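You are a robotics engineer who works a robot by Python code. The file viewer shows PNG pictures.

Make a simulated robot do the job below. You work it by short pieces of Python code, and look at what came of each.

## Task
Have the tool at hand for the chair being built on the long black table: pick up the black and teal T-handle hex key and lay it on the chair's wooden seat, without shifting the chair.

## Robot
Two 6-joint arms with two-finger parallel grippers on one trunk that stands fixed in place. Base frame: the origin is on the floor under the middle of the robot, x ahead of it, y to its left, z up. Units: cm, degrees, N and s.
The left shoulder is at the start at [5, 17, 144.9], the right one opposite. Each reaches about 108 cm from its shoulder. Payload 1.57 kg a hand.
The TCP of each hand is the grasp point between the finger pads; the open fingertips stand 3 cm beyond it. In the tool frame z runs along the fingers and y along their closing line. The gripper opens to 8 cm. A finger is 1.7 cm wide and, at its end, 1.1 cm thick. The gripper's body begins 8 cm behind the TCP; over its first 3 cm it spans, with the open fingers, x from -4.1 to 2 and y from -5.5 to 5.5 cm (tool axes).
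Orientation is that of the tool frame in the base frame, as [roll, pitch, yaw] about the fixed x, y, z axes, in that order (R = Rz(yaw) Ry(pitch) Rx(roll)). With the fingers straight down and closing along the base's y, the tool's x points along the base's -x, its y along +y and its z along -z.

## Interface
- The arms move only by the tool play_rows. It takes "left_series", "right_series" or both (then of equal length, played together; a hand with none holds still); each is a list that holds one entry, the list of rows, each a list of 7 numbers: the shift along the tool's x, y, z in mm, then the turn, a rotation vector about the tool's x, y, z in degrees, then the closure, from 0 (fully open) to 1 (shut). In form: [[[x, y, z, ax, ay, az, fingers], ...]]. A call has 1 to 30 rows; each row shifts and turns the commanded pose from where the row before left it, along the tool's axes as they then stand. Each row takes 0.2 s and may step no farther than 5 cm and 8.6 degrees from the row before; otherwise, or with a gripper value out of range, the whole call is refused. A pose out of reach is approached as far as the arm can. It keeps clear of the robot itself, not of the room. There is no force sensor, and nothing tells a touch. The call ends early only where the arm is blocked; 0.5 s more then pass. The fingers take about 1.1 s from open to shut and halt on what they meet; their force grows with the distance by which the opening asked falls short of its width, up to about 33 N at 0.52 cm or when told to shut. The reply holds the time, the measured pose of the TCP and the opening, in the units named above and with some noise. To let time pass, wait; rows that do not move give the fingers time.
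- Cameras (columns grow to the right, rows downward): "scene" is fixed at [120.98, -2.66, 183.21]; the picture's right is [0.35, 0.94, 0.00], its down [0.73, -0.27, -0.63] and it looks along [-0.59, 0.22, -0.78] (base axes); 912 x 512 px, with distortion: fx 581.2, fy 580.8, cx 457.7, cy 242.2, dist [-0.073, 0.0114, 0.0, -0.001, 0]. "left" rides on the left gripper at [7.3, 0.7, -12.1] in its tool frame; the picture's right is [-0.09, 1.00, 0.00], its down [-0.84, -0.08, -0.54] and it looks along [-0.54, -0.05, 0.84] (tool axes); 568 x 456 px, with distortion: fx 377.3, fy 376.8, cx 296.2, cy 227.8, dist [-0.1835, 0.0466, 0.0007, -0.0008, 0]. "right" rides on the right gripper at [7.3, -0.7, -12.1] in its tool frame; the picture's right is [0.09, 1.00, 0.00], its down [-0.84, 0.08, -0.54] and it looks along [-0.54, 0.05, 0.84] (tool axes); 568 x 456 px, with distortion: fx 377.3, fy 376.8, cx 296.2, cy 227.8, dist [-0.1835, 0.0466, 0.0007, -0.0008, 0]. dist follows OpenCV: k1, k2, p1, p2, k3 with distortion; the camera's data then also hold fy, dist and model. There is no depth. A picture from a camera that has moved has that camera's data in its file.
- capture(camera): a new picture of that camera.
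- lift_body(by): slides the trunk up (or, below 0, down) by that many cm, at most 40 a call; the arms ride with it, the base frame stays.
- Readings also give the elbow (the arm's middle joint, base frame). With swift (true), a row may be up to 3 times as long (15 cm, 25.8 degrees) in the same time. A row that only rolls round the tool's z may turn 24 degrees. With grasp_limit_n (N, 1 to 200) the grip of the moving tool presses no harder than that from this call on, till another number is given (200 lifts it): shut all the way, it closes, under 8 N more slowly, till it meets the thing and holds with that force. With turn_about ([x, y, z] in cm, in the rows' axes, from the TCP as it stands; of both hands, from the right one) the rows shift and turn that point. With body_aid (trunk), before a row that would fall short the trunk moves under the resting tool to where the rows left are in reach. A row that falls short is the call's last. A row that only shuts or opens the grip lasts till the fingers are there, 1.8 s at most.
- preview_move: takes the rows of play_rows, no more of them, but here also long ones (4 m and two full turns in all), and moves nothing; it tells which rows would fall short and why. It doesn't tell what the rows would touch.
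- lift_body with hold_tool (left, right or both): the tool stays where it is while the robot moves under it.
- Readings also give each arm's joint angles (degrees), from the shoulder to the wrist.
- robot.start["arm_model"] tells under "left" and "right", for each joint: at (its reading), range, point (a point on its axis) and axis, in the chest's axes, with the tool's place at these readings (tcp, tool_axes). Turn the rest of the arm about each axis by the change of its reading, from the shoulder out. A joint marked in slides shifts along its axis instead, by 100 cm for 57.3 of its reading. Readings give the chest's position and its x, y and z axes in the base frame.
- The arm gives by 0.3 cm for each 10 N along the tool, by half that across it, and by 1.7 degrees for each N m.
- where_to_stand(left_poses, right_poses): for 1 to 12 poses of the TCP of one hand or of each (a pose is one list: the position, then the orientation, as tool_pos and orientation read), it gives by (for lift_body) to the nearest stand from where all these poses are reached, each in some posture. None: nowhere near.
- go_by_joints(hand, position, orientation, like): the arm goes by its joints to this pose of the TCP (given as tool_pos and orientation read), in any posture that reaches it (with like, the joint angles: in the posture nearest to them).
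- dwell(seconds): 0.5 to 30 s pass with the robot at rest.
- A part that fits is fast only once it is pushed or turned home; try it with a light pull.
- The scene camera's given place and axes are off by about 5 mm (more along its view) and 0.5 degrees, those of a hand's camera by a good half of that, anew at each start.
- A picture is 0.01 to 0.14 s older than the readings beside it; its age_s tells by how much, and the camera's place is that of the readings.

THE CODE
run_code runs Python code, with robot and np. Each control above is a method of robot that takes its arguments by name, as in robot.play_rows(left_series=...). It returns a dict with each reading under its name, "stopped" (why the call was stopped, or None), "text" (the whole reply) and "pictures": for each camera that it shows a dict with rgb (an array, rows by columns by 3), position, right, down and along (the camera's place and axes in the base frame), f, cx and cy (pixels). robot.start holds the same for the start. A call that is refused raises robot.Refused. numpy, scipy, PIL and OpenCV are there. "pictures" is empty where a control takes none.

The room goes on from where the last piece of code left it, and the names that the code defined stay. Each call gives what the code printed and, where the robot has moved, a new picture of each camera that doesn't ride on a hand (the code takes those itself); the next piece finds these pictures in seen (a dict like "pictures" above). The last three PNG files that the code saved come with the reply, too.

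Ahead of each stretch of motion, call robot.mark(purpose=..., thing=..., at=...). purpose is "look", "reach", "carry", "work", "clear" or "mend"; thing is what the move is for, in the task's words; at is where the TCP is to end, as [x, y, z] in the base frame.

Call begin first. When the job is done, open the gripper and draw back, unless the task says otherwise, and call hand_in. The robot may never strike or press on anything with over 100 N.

Request:
begin()

```text
The code runs in /workdir/runs/start0.
t: 0.0
left_tool_pos: [50.91, 17.16, 122.73]
left_orientation: [-180.0, 0.1, 180.0]
left_gripper_width: 7.99
left_joint angles: [0.0, 0.0, 1.7, 1.7, 0.0, -90.0, 0.0]
left_elbow: [40.93, 17.17, 144.94]
right_tool_pos: [79.36, -17.04, 122.8]
right_orientation: [-180.0, 0.0, -180.0]
right_gripper_width: 7.99
right_joint angles: [0.0, 0.0, 8.5, 11.1, 0.0, -90.0, 0.0]
right_elbow: [69.2, -16.84, 144.68]
trunk travel left (down, up): [-95.4, 1.6]
chest position: [0.05, -0.07, 144.85]
chest axes: [[1.0, 0.0, -0.0005], [0.0, 1.0, 0.0], [0.0005, 0.0, 1.0]]
at 0 s; pictures: scene
```

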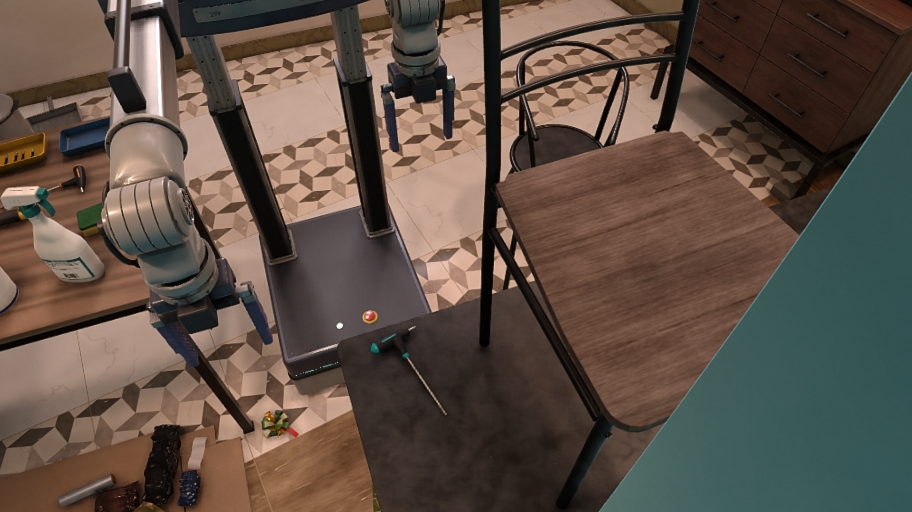

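```python
from PIL import Image
import json
print(robot.start.keys())
print(json.dumps(robot.start['arm_model'], default=lambda o: np.asarray(o).tolist()))
pics={}
for c in ['scene','left','right']:
    r=robot.capture(camera=c)
    p=r['pictures'][c]; pics[c]=p
    print(c,{k:v for k,v in p.items() if k!='rgb'})
Image.fromarray(pics['left']['rgb']).save('l0.png')
Image.fromarray(pics['right']['rgb']).save('r0.png')
Image.fromarray(pics['scene']['rgb']).crop((320,280,520,440)).resize((1200,960),Image.BICUBIC).save('s0.png')
```

```text
dict_keys(['stopped', 'text', 't', 'left_tool_pos', 'left_orientation', 'left_gripper_width', 'left_joint angles', 'left_elbow', 'right_tool_pos', 'right_orientation', 'right_gripper_width', 'right_joint angles', 'right_elbow', 'trunk travel left (down, up)', 'chest position', 'chest axes', 'pictures', 'arm_model'])
{"left": {"at": [0.0, 0.0, 1.68, 1.68, 0.0, -90.0, 0.0], "range": [[-107.0, 107.0], [0.0, 0.0], [0.0, 14.0], [0.0, 14.0], [-164.0, 164.0], [-115.0, 115.0], [-172.0, 172.0]], "point": [[4.93, 17.0, -10.93], [4.92, 17.0, 0.07], [35.85, 17.0, 0.09], [40.78, 17.0, 0.09], [40.78, 17.0, 0.09], [50.79, 17.0, 0.1], [50.79, 17.0, -6.4]], "axis": [[-0.0005, 0.0, 1.0], [0.0, 0.0, 0.0], [1.0, 0.0, 0.0006], [1.0, 0.0, 0.0006], [-1.0, 0.0, -0.0006], [0.0, -1.0, -0.0001], [-0.0005, -0.0001, 1.0]], "slides": [false, false, true, true, false, false, false], "tcp": [50.8, 17.0, -21.9], "tool_axes": [[-1.0, 0.0, -0.0005], [0.0, 1.0, 0.0001], [0.0005, 0.0001, -1.0]]}, "right": {"at": [0.0, 0.0, 8.52, 11.11, 0.0, -90.0, 0.0], "range": [[-107.0, 107.0], [0.0, 0.0], [0.0, 14.0], [0.0, 14.0], [-164.0, 164.0], [-115.0, 115.0], [-172.0, 172.0]], "point": [[4.93, -17.0, -10.93], [4.92, -17.0, 0.07], [47.79, -17.0, 0.09], [69.18, -17.0, 0.11], [69.18, -17.0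, 0.11], [79.18, -17.0, 0.11], [79.18, -17.0, -6.39]], "axis": [[0.0005, 0.0, -1.0], [0.0, 0.0, 0.0], [1.0, 0.0, 0.0006], [1.0, 0.0, 0.0006], [1.0, 0.0, 0.0006], [0.0, -1.0, 0.0], [0.0005, 0.0, -1.0]], "slides": [false, false, true, true, false, false, false], "tcp": [79.19, -17.0, -21.89], "tool_axes": [[-1.0, 0.0001, -0.0005], [0.0001, 1.0, 0.0], [0.0005, 0.0, -1.0]]}}
scene {'position': array([120.98,  -2.66, 183.21]), 'right': array([0.3528, 0.9357, 0.    ]), 'down': array([ 0.7279, -0.2744, -0.6284]), 'along': array([-0.588 ,  0.2217, -0.7779]), 'f': 581.2, 'cx': 457.7, 'cy': 242.2, 'fy': 580.8, 'dist': array([-0.073 ,  0.0114,  0.    , -0.001 ,  0.    ]), 'model': 'radial', 'age_s': 0.049}
left {'position': array([ 43.65,  17.68, 135.01]), 'right': array([ 0.0924,  0.9958, -0.0011]), 'down': array([ 0.8368, -0.077 ,  0.542 ]), 'along': array([ 0.5396, -0.051 , -0.8404]), 'f': 377.3, 'cx': 296.2, 'cy': 227.8, 'fy': 376.8, 'dist': array([-0.1835,  0.0466,  0.0007, -0.0008,  0.    ]), 'model': 'radial', 'age_s': 0.032}
right {'position': array([ 72.01, -17.6 , 135.04]), 'right': array([-0.0935,  0.9957,  0.0019]), 'down': array([0.8364, 0.0775, 0.5426]), 'along': array([ 0.5401,  0.0523, -0.84  ]), 'f': 377.3, 'cx': 296.2, 'cy': 227.8, 'fy': 376.8, 'dist': array([-0.1835,  0.0466,  0.0007, -0.0008,  0.    ]), 'model': 'radial', 'age_s': 0.027}
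at 0 s; pictures: l0.png, r0.png, s0.png
```

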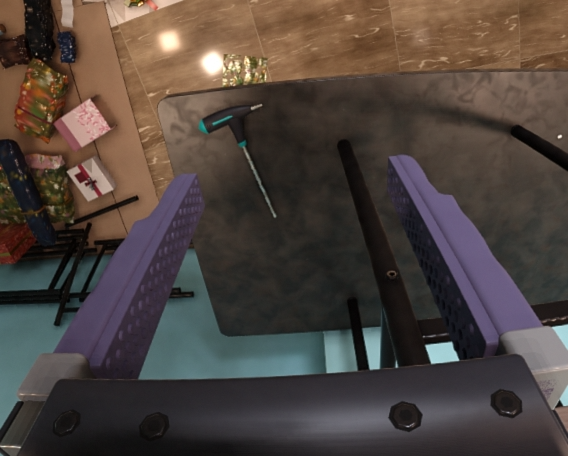

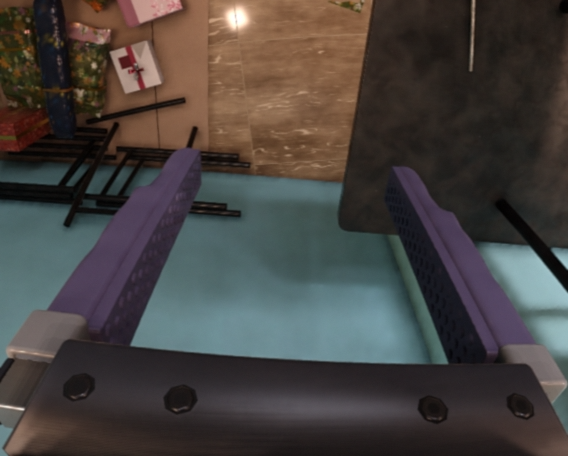

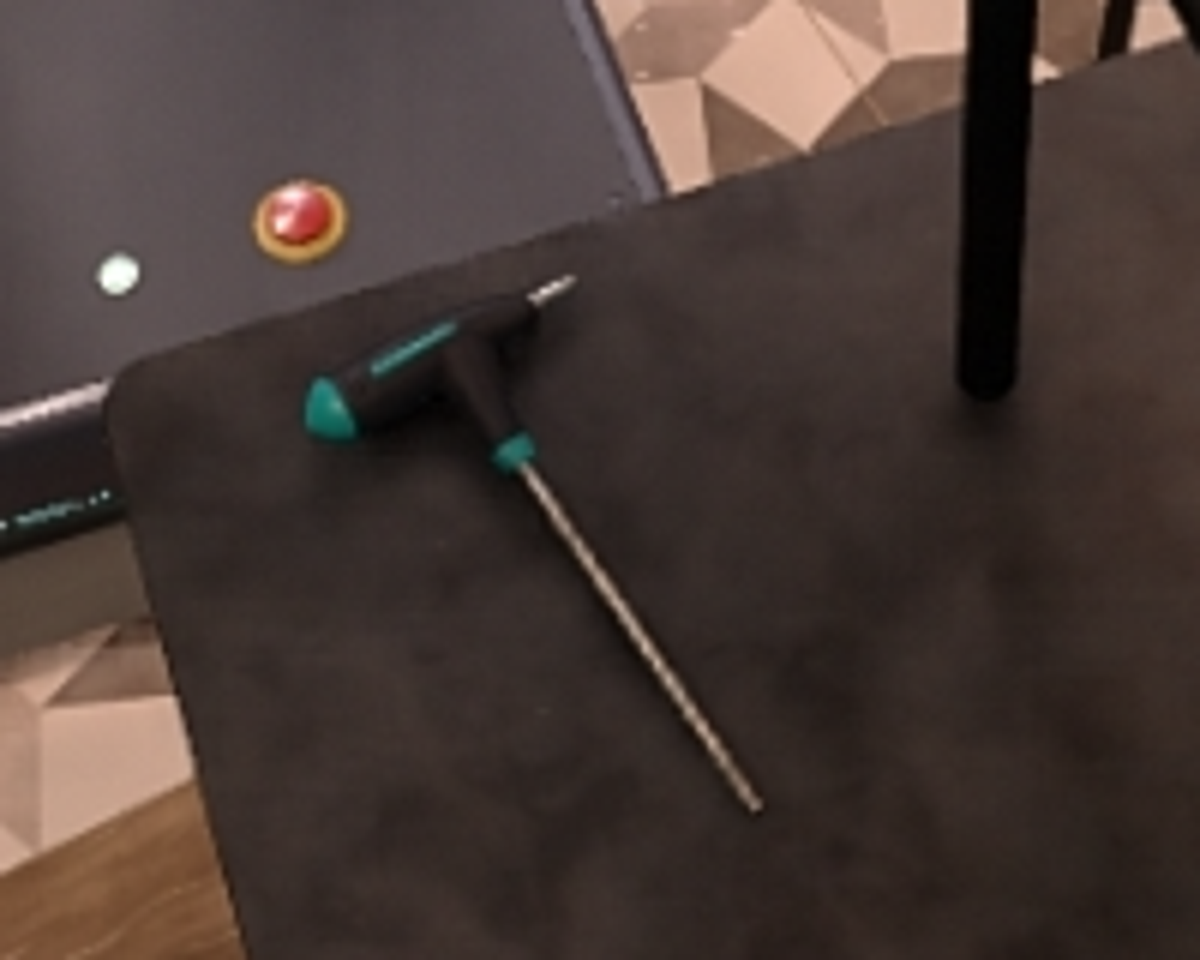

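```python
import cv2
def ray(p,uv):
    K=np.array([[p['f'],0,p['cx']],[0,p['fy'],p['cy']],[0,0,1.]])
    n=cv2.undistortPointsIter(np.array([[uv]],float),K,np.array(p['dist'],float),None,None,(3,100,1e-10))[0,0]
    d=n[0]*np.array(p['right'])+n[1]*np.array(p['down'])+np.array(p['along'])
    return np.array(p['position'],float),d/np.linalg.norm(d)
def proj(p,X):
    X=np.atleast_2d(np.array(X,float))-p['position']
    c=np.stack([X@p['right'],X@p['down'],X@p['along']],1)
    K=np.array([[p['f'],0,p['cx']],[0,p['fy'],p['cy']],[0,0,1.]])
    return cv2.projectPoints(c,np.zeros(3),np.zeros(3),K,np.array(p['dist'],float))[0][:,0]
def tri(*obs):
    A=np.zeros((3,3));b=np.zeros(3);rs=[]
    for p,uv in obs:
        o,d=ray(p,uv);M=np.eye(3)-np.outer(d,d);A+=M;b+=M@o;rs.append((o,M))
    X=np.linalg.solve(A,b)
    return X.round(2),[round(float(np.linalg.norm(M@(X-o))),2) for o,M in rs]
def onz(p,uv,z):
    o,d=ray(p,uv);return (o+d*(z-o[2])/d[2]).round(2)
def crop(p,box,s,name,gain=1.0):
    im=p['rgb'].astype(float)/255
    im=(np.clip(im,0,1)**(1/gain)*255).astype(np.uint8)
    Image.fromarray(im).crop(box).resize(((box[2]-box[0])*s,(box[3]-box[1])*s),Image.BICUBIC).save(name)
crop(pics['left'],(140,70,380,250),5,'a.png',1.5)
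crop(pics['scene'],(456,0,912,512),2,'b.png',1.6)
crop(pics['left'],(284,60,568,400),3,'c.png',1.7)
S,L,R=pics['scene'],pics['left'],pics['right']
print('tip',tri((S,(446,414.3)),(L,(275.5,217.5)),(R,(471,71))))
print('tip',tri((S,(446,414.3)),(L,(275.5,217.5))))
print('tip',tri((S,(446,414.3)),(R,(471,71))))
print('short tip',tri((S,(415.5,326.2)),(L,(262,105))))
print('collar',tri((S,(405.3,354.8)),(L,(242,143.5))))
print('cap',tri((S,(374.5,348)),(L,(202,126))))
print('leg',tri((S,(484,344)),(L,(344,143))))
```

```text
tip (array([78.75, 10.65, 75.94]), [0.25, 0.24, 0.38])
tip (array([78.97, 10.66, 76.02]), [0.12, 0.12])
tip (array([78.52, 10.98, 74.94]), [0.08, 0.08])
short tip (array([58.27, 11.14, 76.11]), [0.25, 0.25])
collar (array([64.17,  7.05, 76.45]), [0.23, 0.23])
cap (array([60.49,  1.37, 76.75]), [0.44, 0.44])
leg (array([66.44, 23.75, 74.14]), [0.11, 0.11])
at 0 s; pictures: a.png, b.png, c.png
```

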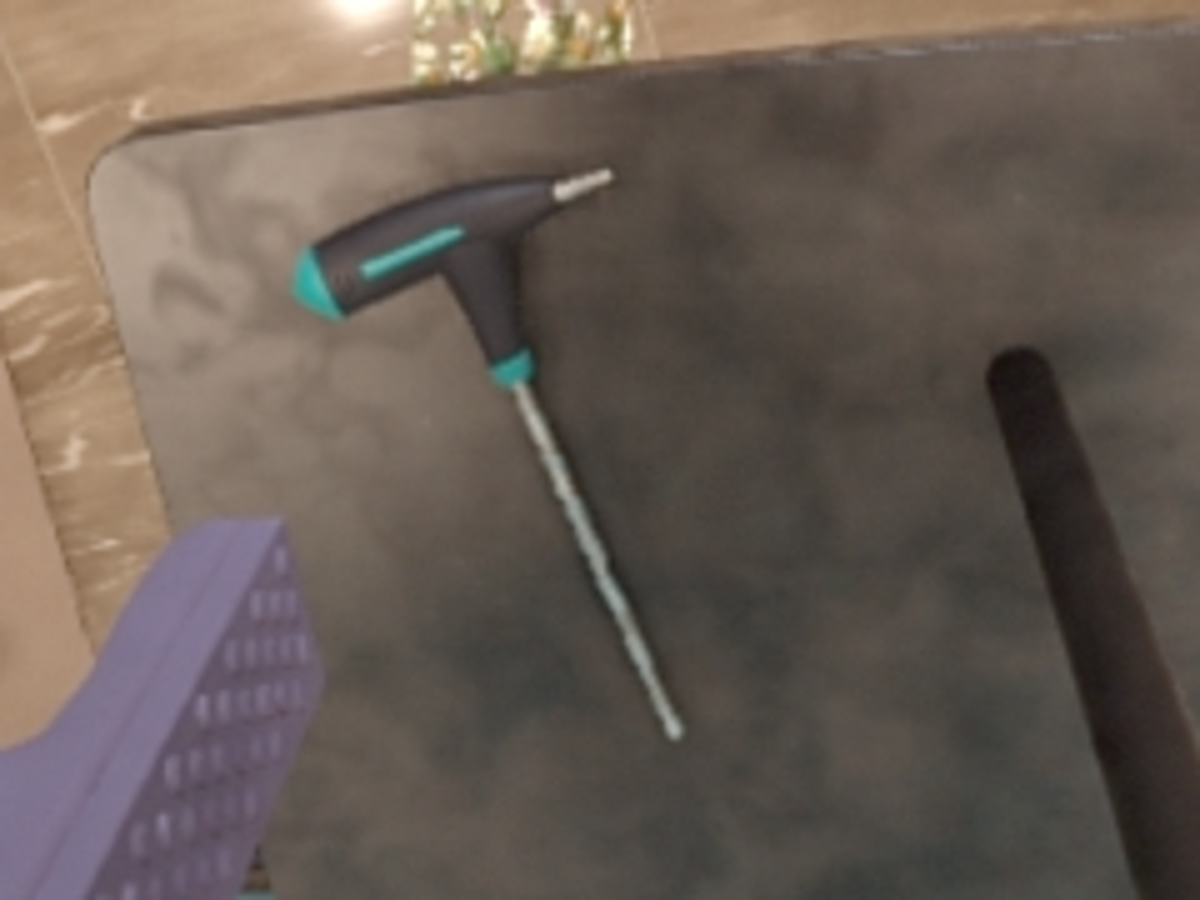

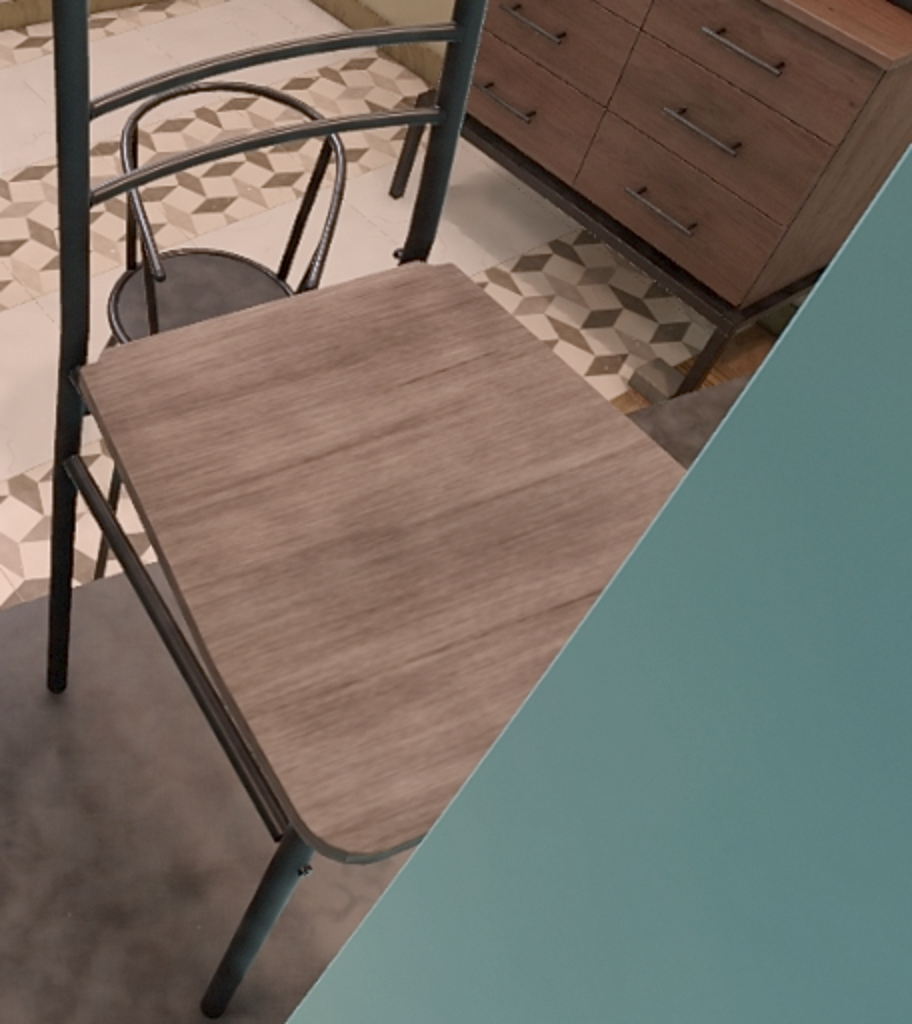

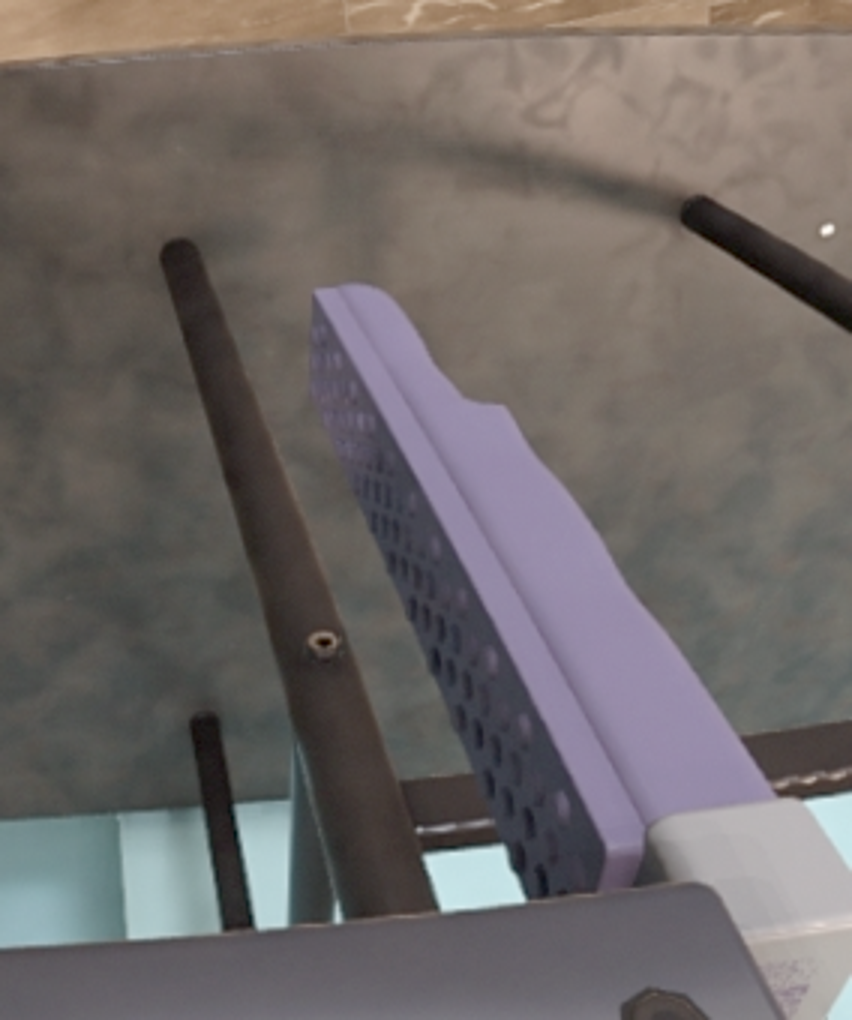

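```python
def onplane(p,uv,P,n):
    o,d=ray(p,uv);P=np.array(P,float);n=np.array(n,float);return (o+d*((P-o)@n)/(d@n)).round(2)
print('front foot',tri((S,(562.5,504)),(L,(352,300)),(R,(501,204))))
for z in (74.5,75,75.5):
    print(z,'rear near',onz(S,(484,343),z),onz(L,(344,144),z),'rear far',onz(L,(516,130),z),'front',onz(S,(562.5,504),z),onz(L,(352,301),z),onz(R,(501,204),z))
print('table corners',onz(S,(338,345),75),onz(L,(157,99),75),onz(L,(222,334),75),onz(R,(339,229),75), 'edge',onz(S,(520,287),75),onz(L,(400,73),75),onz(S,(380,510),75),onz(R,(373,0),75),onz(L,(325,331),75))
crop(S,(460,130,620,330),6,'a.png',1.8)
crop(S,(530,350,700,512),6,'b.png',1.8)
crop(S,(60,0,300,380),3,'c.png',1.3)
```

```text
front foot (array([101.61,  24.54,  75.31]), [0.24, 0.15, 0.34])
74.5 rear near [66.41 23.86 74.5 ] [66.46 23.6  74.5 ] rear far [65.69 54.26 74.5 ] front [101.69  24.64  74.5 ] [102.81  24.51  74.5 ] [101.74  25.33  74.5 ]
75 rear near [66.66 23.74 75.  ] [66.27 23.55 75.  ] rear far [65.5  53.95 75.  ] front [101.78  24.52  75.  ] [102.32  24.45  75.  ] [101.5   24.98  75.  ]
75.5 rear near [66.91 23.62 75.5 ] [66.09 23.5  75.5 ] rear far [65.32 53.65 75.5 ] front [101.87  24.39  75.5 ] [101.83  24.39  75.5 ] [101.25  24.62  75.5 ]
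table corners [56.33 -5.18 75.  ] [55.45 -6.03 75.  ] [110.48  -6.28  75.  ] [110.13  -5.72  75.  ] edge [56.31 36.75 75.  ] [55.12 32.76 75.  ] [91.25 -6.08 75.  ] [70.52 -6.46 75.  ] [111.44  18.1   75.  ]
at 0 s; pictures: a.png, b.png, c.png
```

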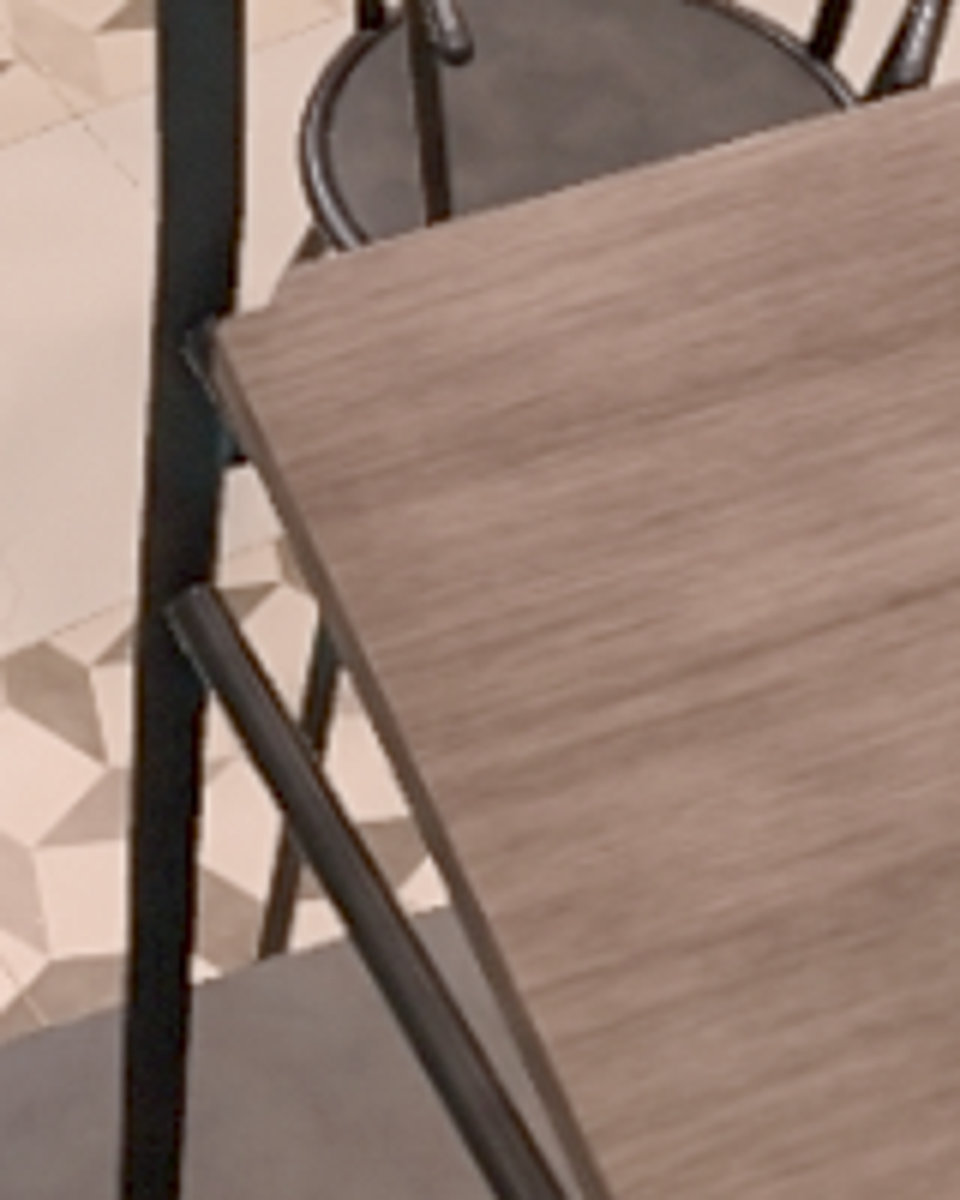

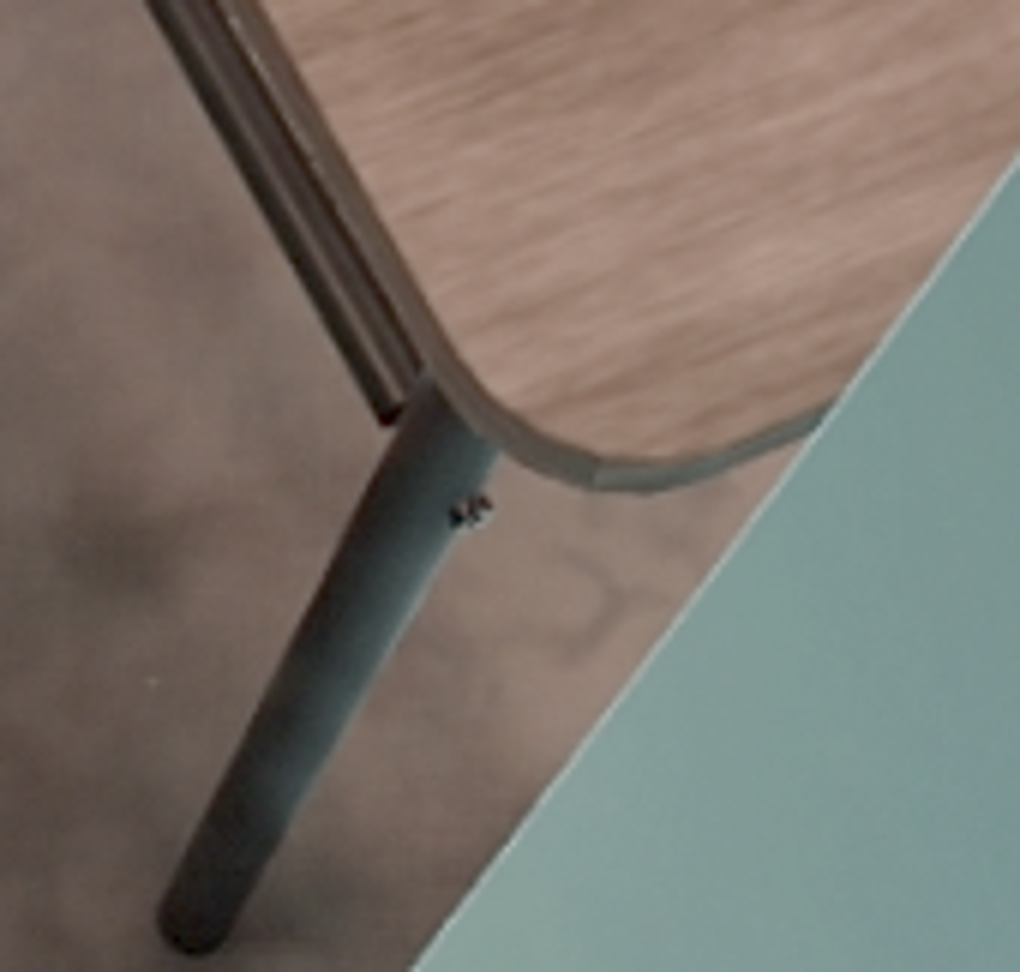

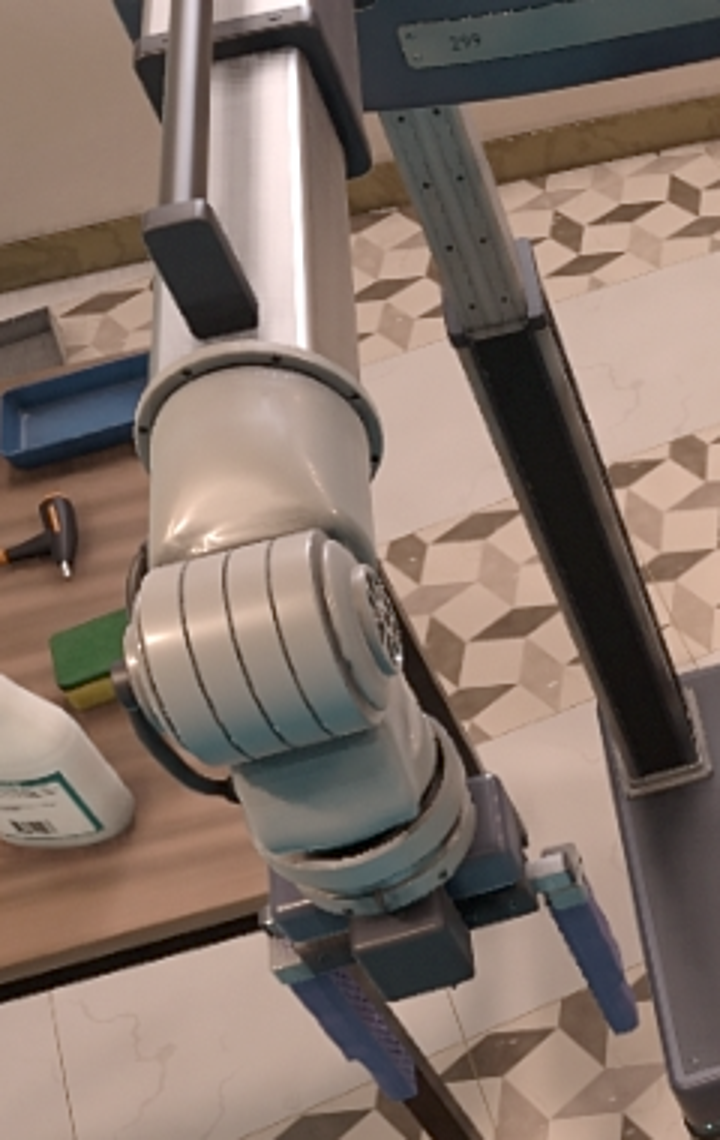

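```python
P0=[66.5,23.7,75];n=[-0.023,1,0]
for uv in [(484,343),(486.5,300),(488.7,230),(491.5,190),(493.5,160),(493,100),(492.5,55),(491,0)]:
    print('post',uv,onplane(S,uv,P0,n))
for uv in [(344,143),(368,210),(390,275),(413,365)]:
    print('postL',uv,onplane(L,uv,P0,n), proj(S,onplane(L,uv,P0,n)))
for dy in (-1.2,0):
    print('dy',dy)
    for uv in [(496,184),(530,262),(565,330),(603,406)]:
        print('seat edge',uv,onplane(S,uv,[66.5,23.7+dy,75],n))
print('front leg',onplane(S,(604,425),P0,n),onplane(S,(562.5,504),P0,n))
for z in (118,119,120,121,122):
    print(z,[onz(S,uv,z).tolist() for uv in [(496,184),(509,173),(666,131),(683,132),(799,235),(603,406),(630,426),(668,417)]])
# beam widths
for uv in [(105,140),(187,150),(111,120),(178,110),(104,18),(183,30),(103,215),(193,205)]:
    o,d=ray(S,uv)
    # distance between ray and beam axis
    a=np.array([1.,0,0]);c=np.cross(d,a);c/=np.linalg.norm(c)
    print(uv,round(float((np.array([0,-17,144.9])-o)@c),2))
# wall edge
for uv in [(912,74),(800,234),(668,419),(600,512)]:
    print('wall ray',ray(S,uv)[1].round(3),onz(S,uv,120),onz(S,uv,75))
print('pillar',onz(L,(325,331),75),onz(R,(389,235),75),onz(R,(440,362),100), ray(R,(440,362))[1],ray(R,(395,240))[1])
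crop(R,(284,100,568,400),3,'a.png',1.3)
crop(L,(184,270,568,400),3,'b.png',1.0)
```

```text
post (484, 343) [66.73 23.71 75.13]
post (486.5, 300) [66.47 23.7  91.2 ]
post (488.7, 230) [ 65.49  23.68 110.61]
post (491.5, 190) [ 65.57  23.68 120.06]
post (493.5, 160) [ 65.6   23.68 126.23]
post (493, 100) [ 64.35  23.65 135.86]
post (492.5, 55) [ 63.51  23.63 142.16]
post (491, 0) [ 62.37  23.61 148.89]
postL (344, 143) [66.66 23.7  73.5 ] [[483.57899845 346.50207407]]
postL (368, 210) [65.23 23.67 98.87] [[485.39026493 271.12999753]]
postL (390, 275) [ 64.65  23.66 110.79] [[486.68577717 225.65134655]]
postL (413, 365) [ 65.66  23.68 119.27] [[491.50134488 194.0196993 ]]
dy -1.2
seat edge (496, 184) [ 69.25  22.56 125.23]
seat edge (530, 262) [ 80.75  22.83 121.27]
seat edge (565, 330) [ 91.01  23.06 119.68]
seat edge (603, 406) [101.09  23.3  117.85]
dy 0
seat edge (496, 184) [ 66.9   23.71 122.59]
seat edge (530, 262) [ 78.92  23.99 118.45]
seat edge (565, 330) [ 89.65  24.23 116.79]
seat edge (603, 406) [100.19  24.47 114.88]
front leg [101.6   24.51 111.95] [101.78  24.51  75.02]
118 [[62.8, 25.71, 118.0], [61.26, 28.62, 118.0], [61.24, 58.45, 118.0], [62.48, 61.14, 118.0], [88.42, 64.24, 118.0], [101.14, 23.24, 118.0], [104.46, 24.98, 118.0], [105.17, 29.75, 118.0]]
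119 [[63.7, 25.27, 119.0], [62.18, 28.14, 119.0], [62.15, 57.51, 119.0], [63.38, 60.16, 119.0], [88.92, 63.21, 119.0], [101.44, 22.84, 119.0], [104.72, 24.55, 119.0], [105.41, 29.26, 119.0]]
120 [[64.59, 24.84, 120.0], [63.1, 27.66, 120.0], [63.07, 56.57, 120.0], [64.28, 59.18, 120.0], [89.42, 62.19, 120.0], [101.75, 22.44, 120.0], [104.97, 24.13, 120.0], [105.66, 28.76, 120.0]]
121 [[65.48, 24.4, 121.0], [64.01, 27.18, 121.0], [63.99, 55.64, 121.0], [65.17, 58.2, 121.0], [89.92, 61.16, 121.0], [102.05, 22.05, 121.0], [105.22, 23.71, 121.0], [105.9, 28.26, 121.0]]
122 [[66.37, 23.97, 122.0], [64.93, 26.71, 122.0], [64.9, 54.7, 122.0], [66.07, 57.23, 122.0], [90.42, 60.14, 122.0], [102.35, 21.65, 122.0], [105.48, 23.28, 122.0], [106.14, 27.77, 122.0]]
(105, 140) -3.32
(187, 150) 4.18
(111, 120) -2.84
(178, 110) 3.68
(104, 18) -4.02
(183, 30) 5.11
(103, 215) -3.29
(193, 205) 4.19
wall ray [-0.39   0.809 -0.44 ] [ 64.98 113.51 120.  ] [ 25.11 196.22  75.  ]
wall ray [-0.329  0.678 -0.658] [ 89.33  62.47 120.  ] [ 66.79 108.83  75.  ]
wall ray [-0.21   0.434 -0.876] [105.86  28.63 120.  ] [95.1 50.9 75. ]
wall ray [-0.136  0.287 -0.948] [111.9   16.48 120.  ] [105.44  30.1   75.  ]
pillar [111.44  18.1   75.  ] [110.61   4.24  75.  ] [117.01   8.95 100.  ] [ 0.71530126  0.42204835 -0.55697334] [ 0.52424647  0.30829437 -0.79380112]
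at 0 s; pictures: a.png, b.png
```

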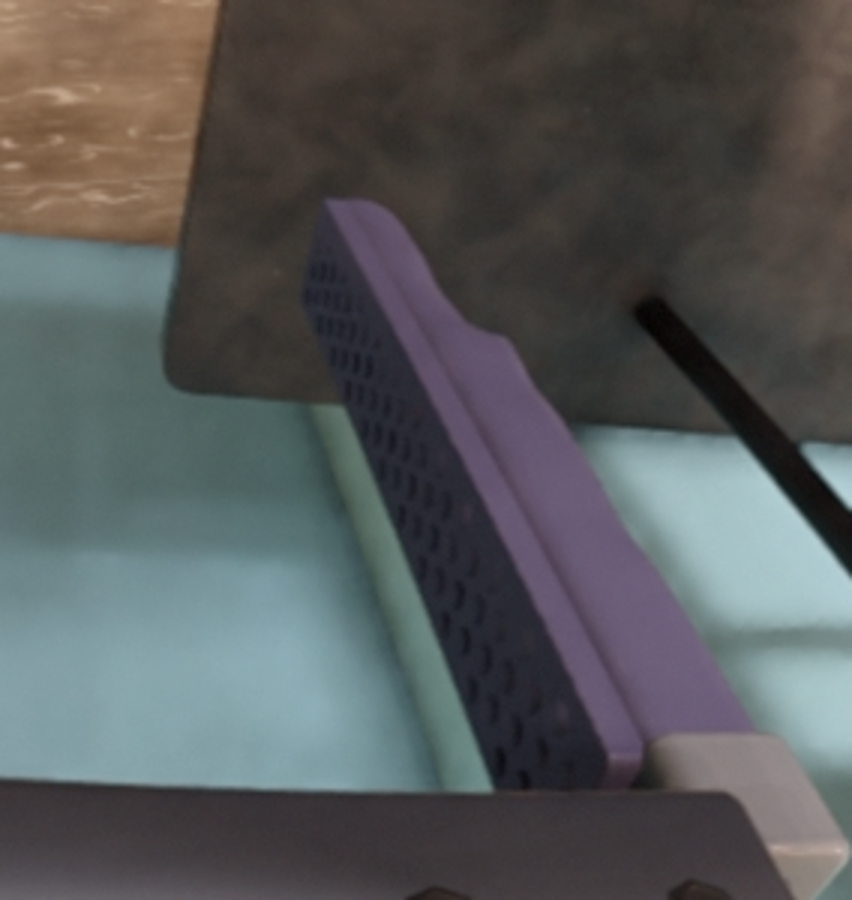

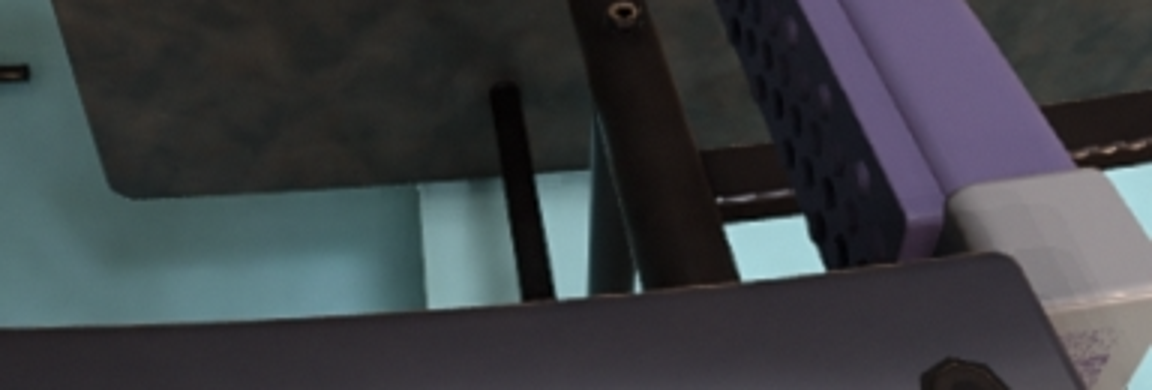

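```python
from scipy.spatial.transform import Rotation as Rot, Slerp
def RM(o): return Rot.from_euler('xyz',o,degrees=True).as_matrix()
def EU(M): return Rot.from_matrix(M).as_euler('xyz',degrees=True).round(2)
def tilted(az,t):
    a=np.radians(az);t=np.radians(t);h=np.array([np.cos(a),np.sin(a),0]);up=np.array([0,0,1.])
    z=h*np.sin(t)-up*np.cos(t);x=h*np.cos(t)+up*np.sin(t)
    return np.stack([x,np.cross(z,x),z],1)
def rows_from(p0,R0,poses):
    out=[];p=np.array(p0,float);Rm=R0
    for q,Q,g in poses:
        d=Rm.T@(np.array(q,float)-p)*10
        rv=Rot.from_matrix(Rm.T@Q).as_rotvec(degrees=True)
        out.append([*map(float,d),*map(float,rv),float(g)]);p=np.array(q,float);Rm=Q
    return out
st=robot.start
pr,Rr=np.array(st['right_tool_pos']),RM(st['right_orientation'])
pl,Rl=np.array(st['left_tool_pos']),RM(st['left_orientation'])
for dz in (-2,-5,-10,-30):
    r=robot.preview_move(right_series=[rows_from(pr,Rr,[(pr+[0,0,dz],Rr,0)])]);print(dz,r['text'])
r=robot.preview_move(right_series=[rows_from(pr,Rr,[(pr+[0,0,-30],Rr,0)])],left_series=[rows_from(pl,Rl,[(pl+[0,0,-30],Rl,0)])]);print('both',r['text'])
G=tilted(110,30);print(EU(G))
print(robot.where_to_stand(right_poses=[[60,3,78.3,*EU(G)]])['text'])
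print(robot.where_to_stand(right_poses=[[80,33,125,*EU(tilted(100,30))]])['text'])
for nm,c in dict(captip=(293,283),capA=(313,247),capB=(345,318),neckL=(440,272),top1=(370,213),top2=(430,190),short=(611,175),neckR=(520,240),collar=(512,368),tip=(677,738)).items():
    print(nm,onz(L,(140+c[0]/5-0.5,70+c[1]/5-0.5),76))
```

```text
-2 right hand would fall short: row 1 (row 1: the arm can't take that pose from this posture; short by 2.0 cm and 0.0 degrees; no clear posture reaches the last pose from here; with body_aid the robot looks for a place from which the rows are in reach)
-5 right hand would fall short: row 1 (row 1: the arm can't take that pose from this posture; short by 4.9 cm and 0.0 degrees; the last pose is in reach with the trunk moved by -5.0 cm; with body_aid the robot looks for a place from which the rows are in reach)
-10 right hand would fall short: row 1 (row 1: the arm can't take that pose from this posture; short by 9.9 cm and 0.0 degrees; the last pose is in reach with the trunk moved by -10.0 cm; with body_aid the robot looks for a place from which the rows are in reach)
-30 right hand would fall short: row 1 (row 1: the arm can't take that pose from this posture; short by 29.9 cm and 0.0 degrees; the last pose is in reach with the trunk moved by -30.0 cm; with body_aid the robot looks for a place from which the rows are in reach)
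both left hand would fall short: row 1 (row 1: the arm can't take that pose from this posture; short by 29.9 cm and 0.0 degrees; the last pose is in reach with the trunk moved by -30.0 cm; with body_aid the robot looks for a place from which the rows are in reach)
right hand would fall short: row 1 (row 1: the arm can't take that pose from this posture; short by 29.9 cm and 0.0 degrees; the last pose is in reach with the trunk moved by -30.0 cm; with body_aid the robot looks for a place from which the rows are in reach)
[180. -30. 110.]
by: None
by: None
captip [60.51  0.08 76.  ]
capA [59.4   0.98 76.  ]
capB [61.88  1.55 76.  ]
neckL [60.7   4.94 76.  ]
top1 [58.52  3.04 76.  ]
top2 [58.    5.09 76.  ]
short [58.15 10.85 76.  ]
neckR [59.93  7.68 76.  ]
collar [64.19  6.74 76.  ]
tip [78.86 10.44 76.  ]
at 0 s; pictures: scene
```

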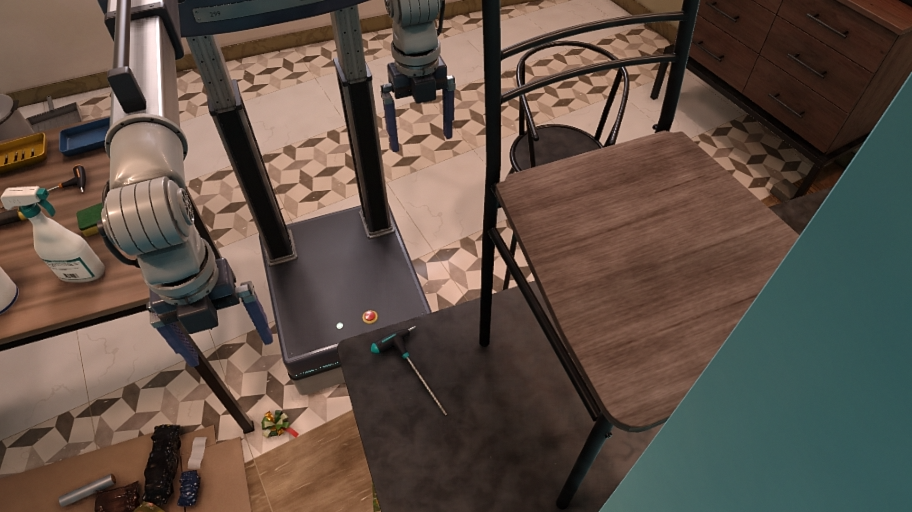

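```python
ims=[robot.capture(camera='scene')['pictures']['scene']['rgb'].astype(float) for i in range(6)]
S2=dict(S);S2['rgb']=np.mean(ims,0).astype(np.uint8)
crop(S2,(630,0,730,150),7,'a.png',1.8)
crop(S2,(470,0,570,210),6,'b.png',1.8)
print('side bar',onplane(S,(491,231),P0,n),onplane(S,(597,416),P0,n))
```

```text
side bar [ 66.34  23.7  111.29] [100.04  24.47 111.37]
at 0 s; pictures: a.png, b.png
```

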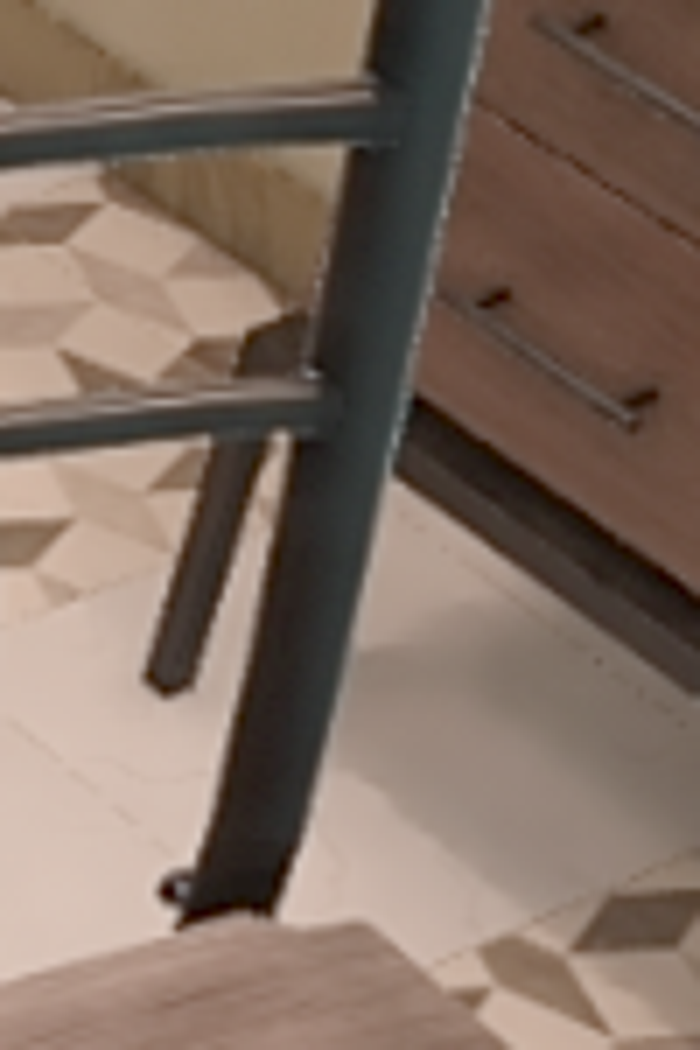

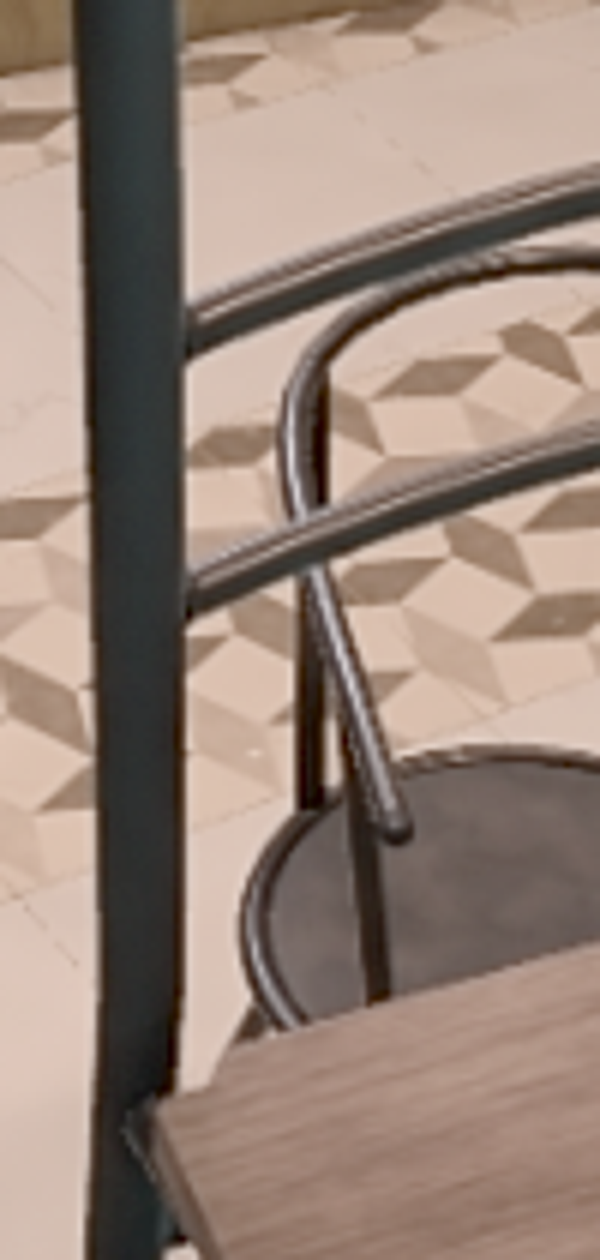

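```python
A=lambda c:(630+c[0]/7-.5,c[1]/7-.5)
B=lambda c:(470+c[0]/6-.5,c[1]/6-.5)
for nr,fr in [((135,358),(408,112)),((138,620),(352,403))]:
    a=onplane(S,B(nr),P0,n);b=onz(S,A(fr),a[2]);print(a,b,(a+b)/2)
for z in (121,122,123,124,125):
    a=onz(S,B((158,1103)),z);b=onz(S,A((362,923)),z);c=onz(S,B((232,1045)),z);d=onz(S,A((245,915)),z)
    print(z,a,b,((a+b)/2)[1].round(2),c,d,((c+d)/2)[1].round(2), onz(S,(603,406),z),onz(S,(799,235),z))
```

```text
[ 63.43  23.63 141.51] [ 62.74  53.62 141.51] [ 63.085  38.625 141.51 ]
[ 64.25  23.65 135.33] [ 63.65  53.71 135.33] [ 63.95  38.68 135.33]
121 [ 65.34  24.43 121.  ] [ 64.93  58.01 121.  ] 41.22 [ 64.1   27.01 121.  ] [ 63.73  55.51 121.  ] 41.26 [102.05  22.05 121.  ] [ 89.92  61.16 121.  ]
122 [ 66.24  24.   122.  ] [ 65.84  57.04 122.  ] 40.52 [ 65.01  26.53 122.  ] [ 64.65  54.58 122.  ] 40.56 [102.35  21.65 122.  ] [ 90.42  60.14 122.  ]
123 [ 67.13  23.56 123.  ] [ 66.74  56.06 123.  ] 39.81 [ 65.93  26.05 123.  ] [ 65.57  53.64 123.  ] 39.84 [102.66  21.25 123.  ] [ 90.92  59.11 123.  ]
124 [ 68.03  23.13 124.  ] [ 67.64  55.09 124.  ] 39.11 [ 66.84  25.58 124.  ] [ 66.49  52.71 124.  ] 39.14 [102.96  20.85 124.  ] [ 91.42  58.08 124.  ]
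125 [ 68.92  22.69 125.  ] [ 68.54  54.11 125.  ] 38.4 [ 67.76  25.1  125.  ] [ 67.41  51.77 125.  ] 38.44 [103.27  20.46 125.  ] [ 91.92  57.06 125.  ]
at 0 s; pictures: none, as the robot has not moved
```

```python
WL=22.0
def hvec(az): return np.array([np.cos(np.radians(az)),np.sin(np.radians(az)),0])
def ease(s): return s*s*(3-2*s)
TILT=50;AZ=109
G=tilted(AZ,TILT)
Rr=RM([180,0,180]);pr=np.array([79.3,-17.05,122.85])
w0=pr-WL*Rr[:,2]
gc=np.array([60.1,3.1,0]);tcp=gc-1.8*hvec(AZ)
w1=tcp-WL*G[:,2];w1[2]=w0[2]
sl=Slerp([0,1],Rot.from_matrix([Rr,G]))
N=16;poses=[]
for i in range(1,N+1):
    s=ease(i/N);Q=sl(s).as_matrix();w=w0+(w1-w0)*s
    poses.append((w+WL*Q[:,2],Q,0.25*s))
rows1=rows_from(pr,Rr,poses)
a=np.array(rows1);print(np.linalg.norm(a[:,:3],axis=1).max(),np.linalg.norm(a[:,3:6],axis=1).max(),poses[-1][0],w1)
print(robot.preview_move(right_series=[rows1])['text'])
zt=poses[-1][0][2]
extra=[(np.array([x,y,zt]),G,0.25) for x,y in [(70,3),(77,8),(81,16),(81,25),(81,30),(81,33),(81,35),(81,37)]]
print(robot.preview_move(right_series=[rows_from(pr,Rr,poses+extra)])['text'])
```

```text
27.550225604897737 7.918353535721143 [ 60.68602268   1.39806656 130.70867259] [ 66.17281554 -14.53673695 144.85      ]
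every row is in reach
right hand would fall short: row 22, 23, 24 (row 22: joint 2, 3 at its end (1 is at the shoulder); short by 2.1 cm and 0.0 degrees; no clear posture reaches the last pose from here; with body_aid the robot looks for a place from which the rows are in reach)
at 0 s; pictures: scene
```

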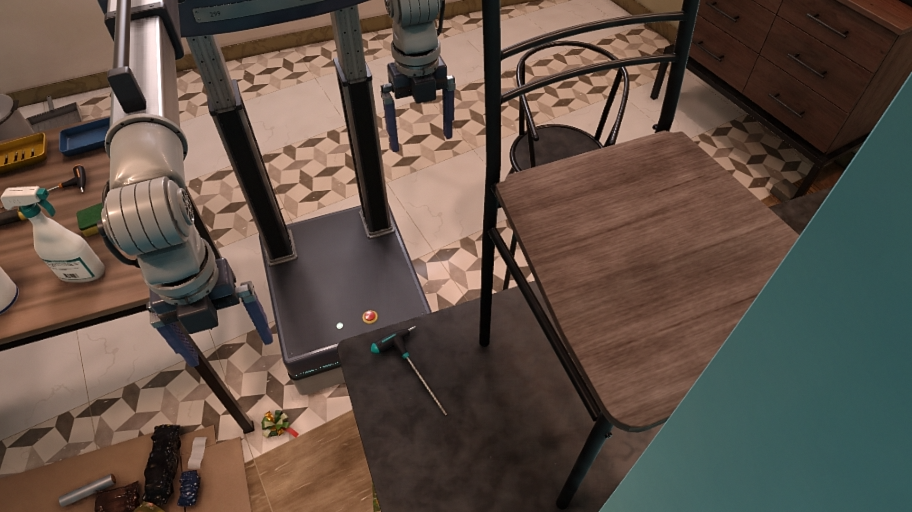

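```python
robot.mark(purpose='reach',thing='black and teal T-handle hex key',at=[60.7,1.4,77.8])
r=robot.play_rows(right_series=[rows1]);print(r['text'])
R1=robot.capture(camera='right')['pictures']['right']
L1=robot.capture(camera='left')['pictures']['left']
Image.fromarray(R1['rgb']).resize((1136,912),Image.BICUBIC).save('a.png')
print({k:v for k,v in R1.items() if k!='rgb'})
```

```text
t: 4.2
left_tool_pos: [50.86, 17.21, 122.74]
left_orientation: [-180.0, 0.0, 180.0]
left_gripper_width: 7.99
left_joint angles: [0.0, 0.0, 1.7, 1.7, 0.0, -90.0, 0.0]
left_elbow: [40.93, 17.17, 144.94]
right_tool_pos: [60.67, 1.41, 130.58]
right_orientation: [179.8, -50.0, 109.3]
right_gripper_width: 6.05
right_joint angles: [-2.4, 0.0, 4.9, 7.3, 48.7, -102.7, 78.9]
right_elbow: [56.31, -14.82, 144.72]
right joints allow a turn about the tool's z of: [90.0, -250.0]
trunk travel left (down, up): [-95.4, 1.6]
chest position: [0.02, -0.06, 144.85]
chest axes: [[1.0, 0.0, -0.0004], [0.0, 1.0, -0.0001], [0.0004, 0.0001, 1.0]]
{'position': array([ 61.56,  -3.1 , 144.16]), 'right': array([0.9209, 0.3828, 0.073 ]), 'down': array([ 0.3867, -0.8748, -0.2919]), 'along': array([-0.0479,  0.297 , -0.9537]), 'f': 377.3, 'cx': 296.2, 'cy': 227.8, 'fy': 376.8, 'dist': array([-0.1835,  0.0466,  0.0007, -0.0008,  0.    ]), 'model': 'radial', 'age_s': 0.045}
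at 4 s; pictures: scene, a.png
```

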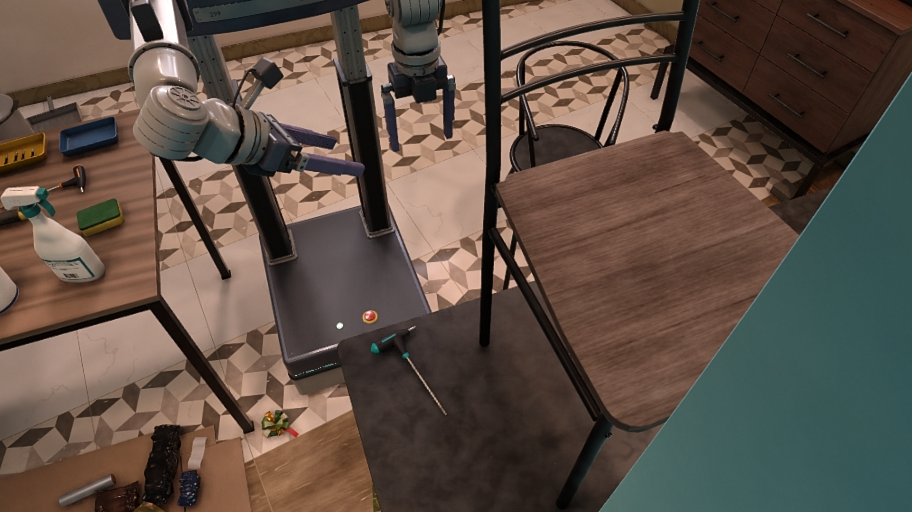

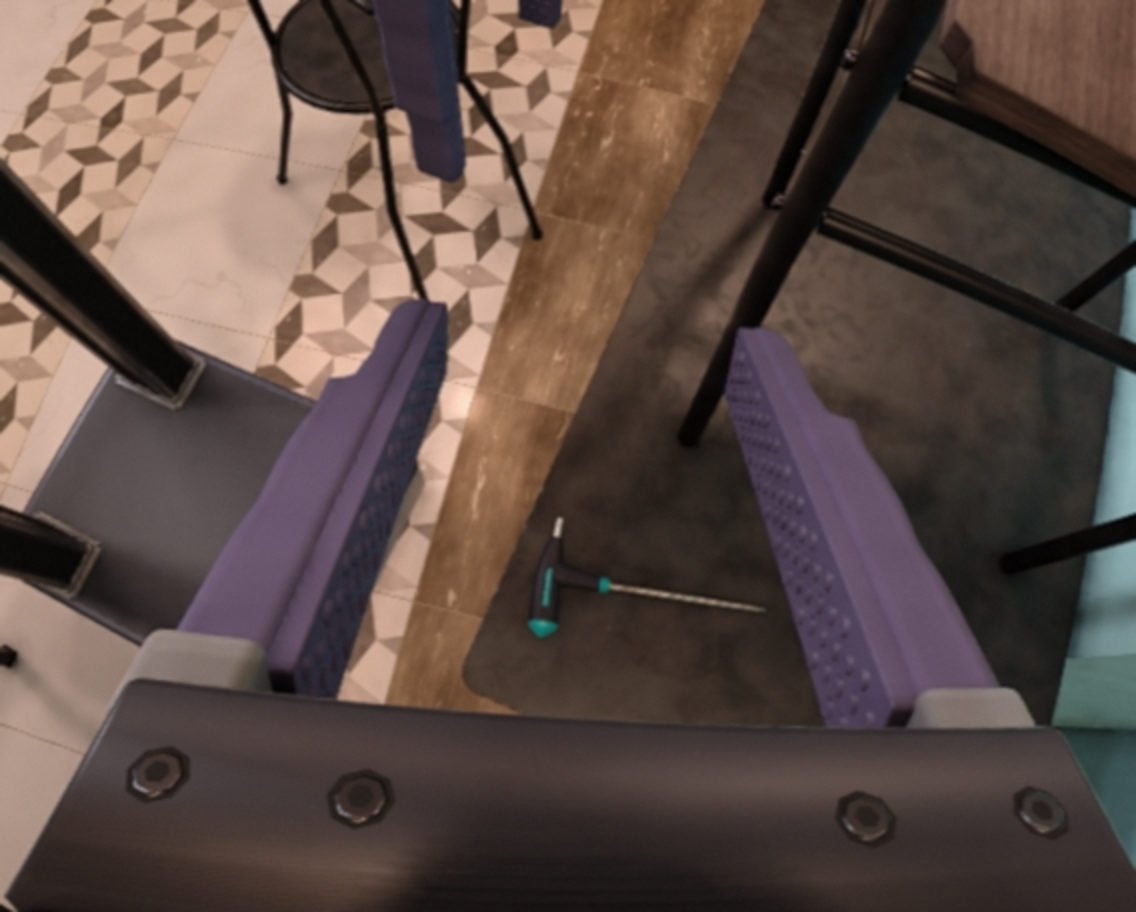

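```python
def avgpic(c,n=4):
    ps=[robot.capture(camera=c)['pictures'][c] for i in range(n)]
    p=dict(ps[0]);p['rgb']=np.mean([q['rgb'].astype(float) for q in ps],0).astype(np.uint8)
    for k in ('position','right','down','along'): p[k]=np.mean([q[k] for q in ps],0)
    return p
R1=avgpic('right')
crop(R1,(400,0,568,130),7,'a.png',1.9)
crop(R1,(250,245,400,330),8,'b.png',1.5)
```

```text
at 4 s; pictures: a.png, b.png
```

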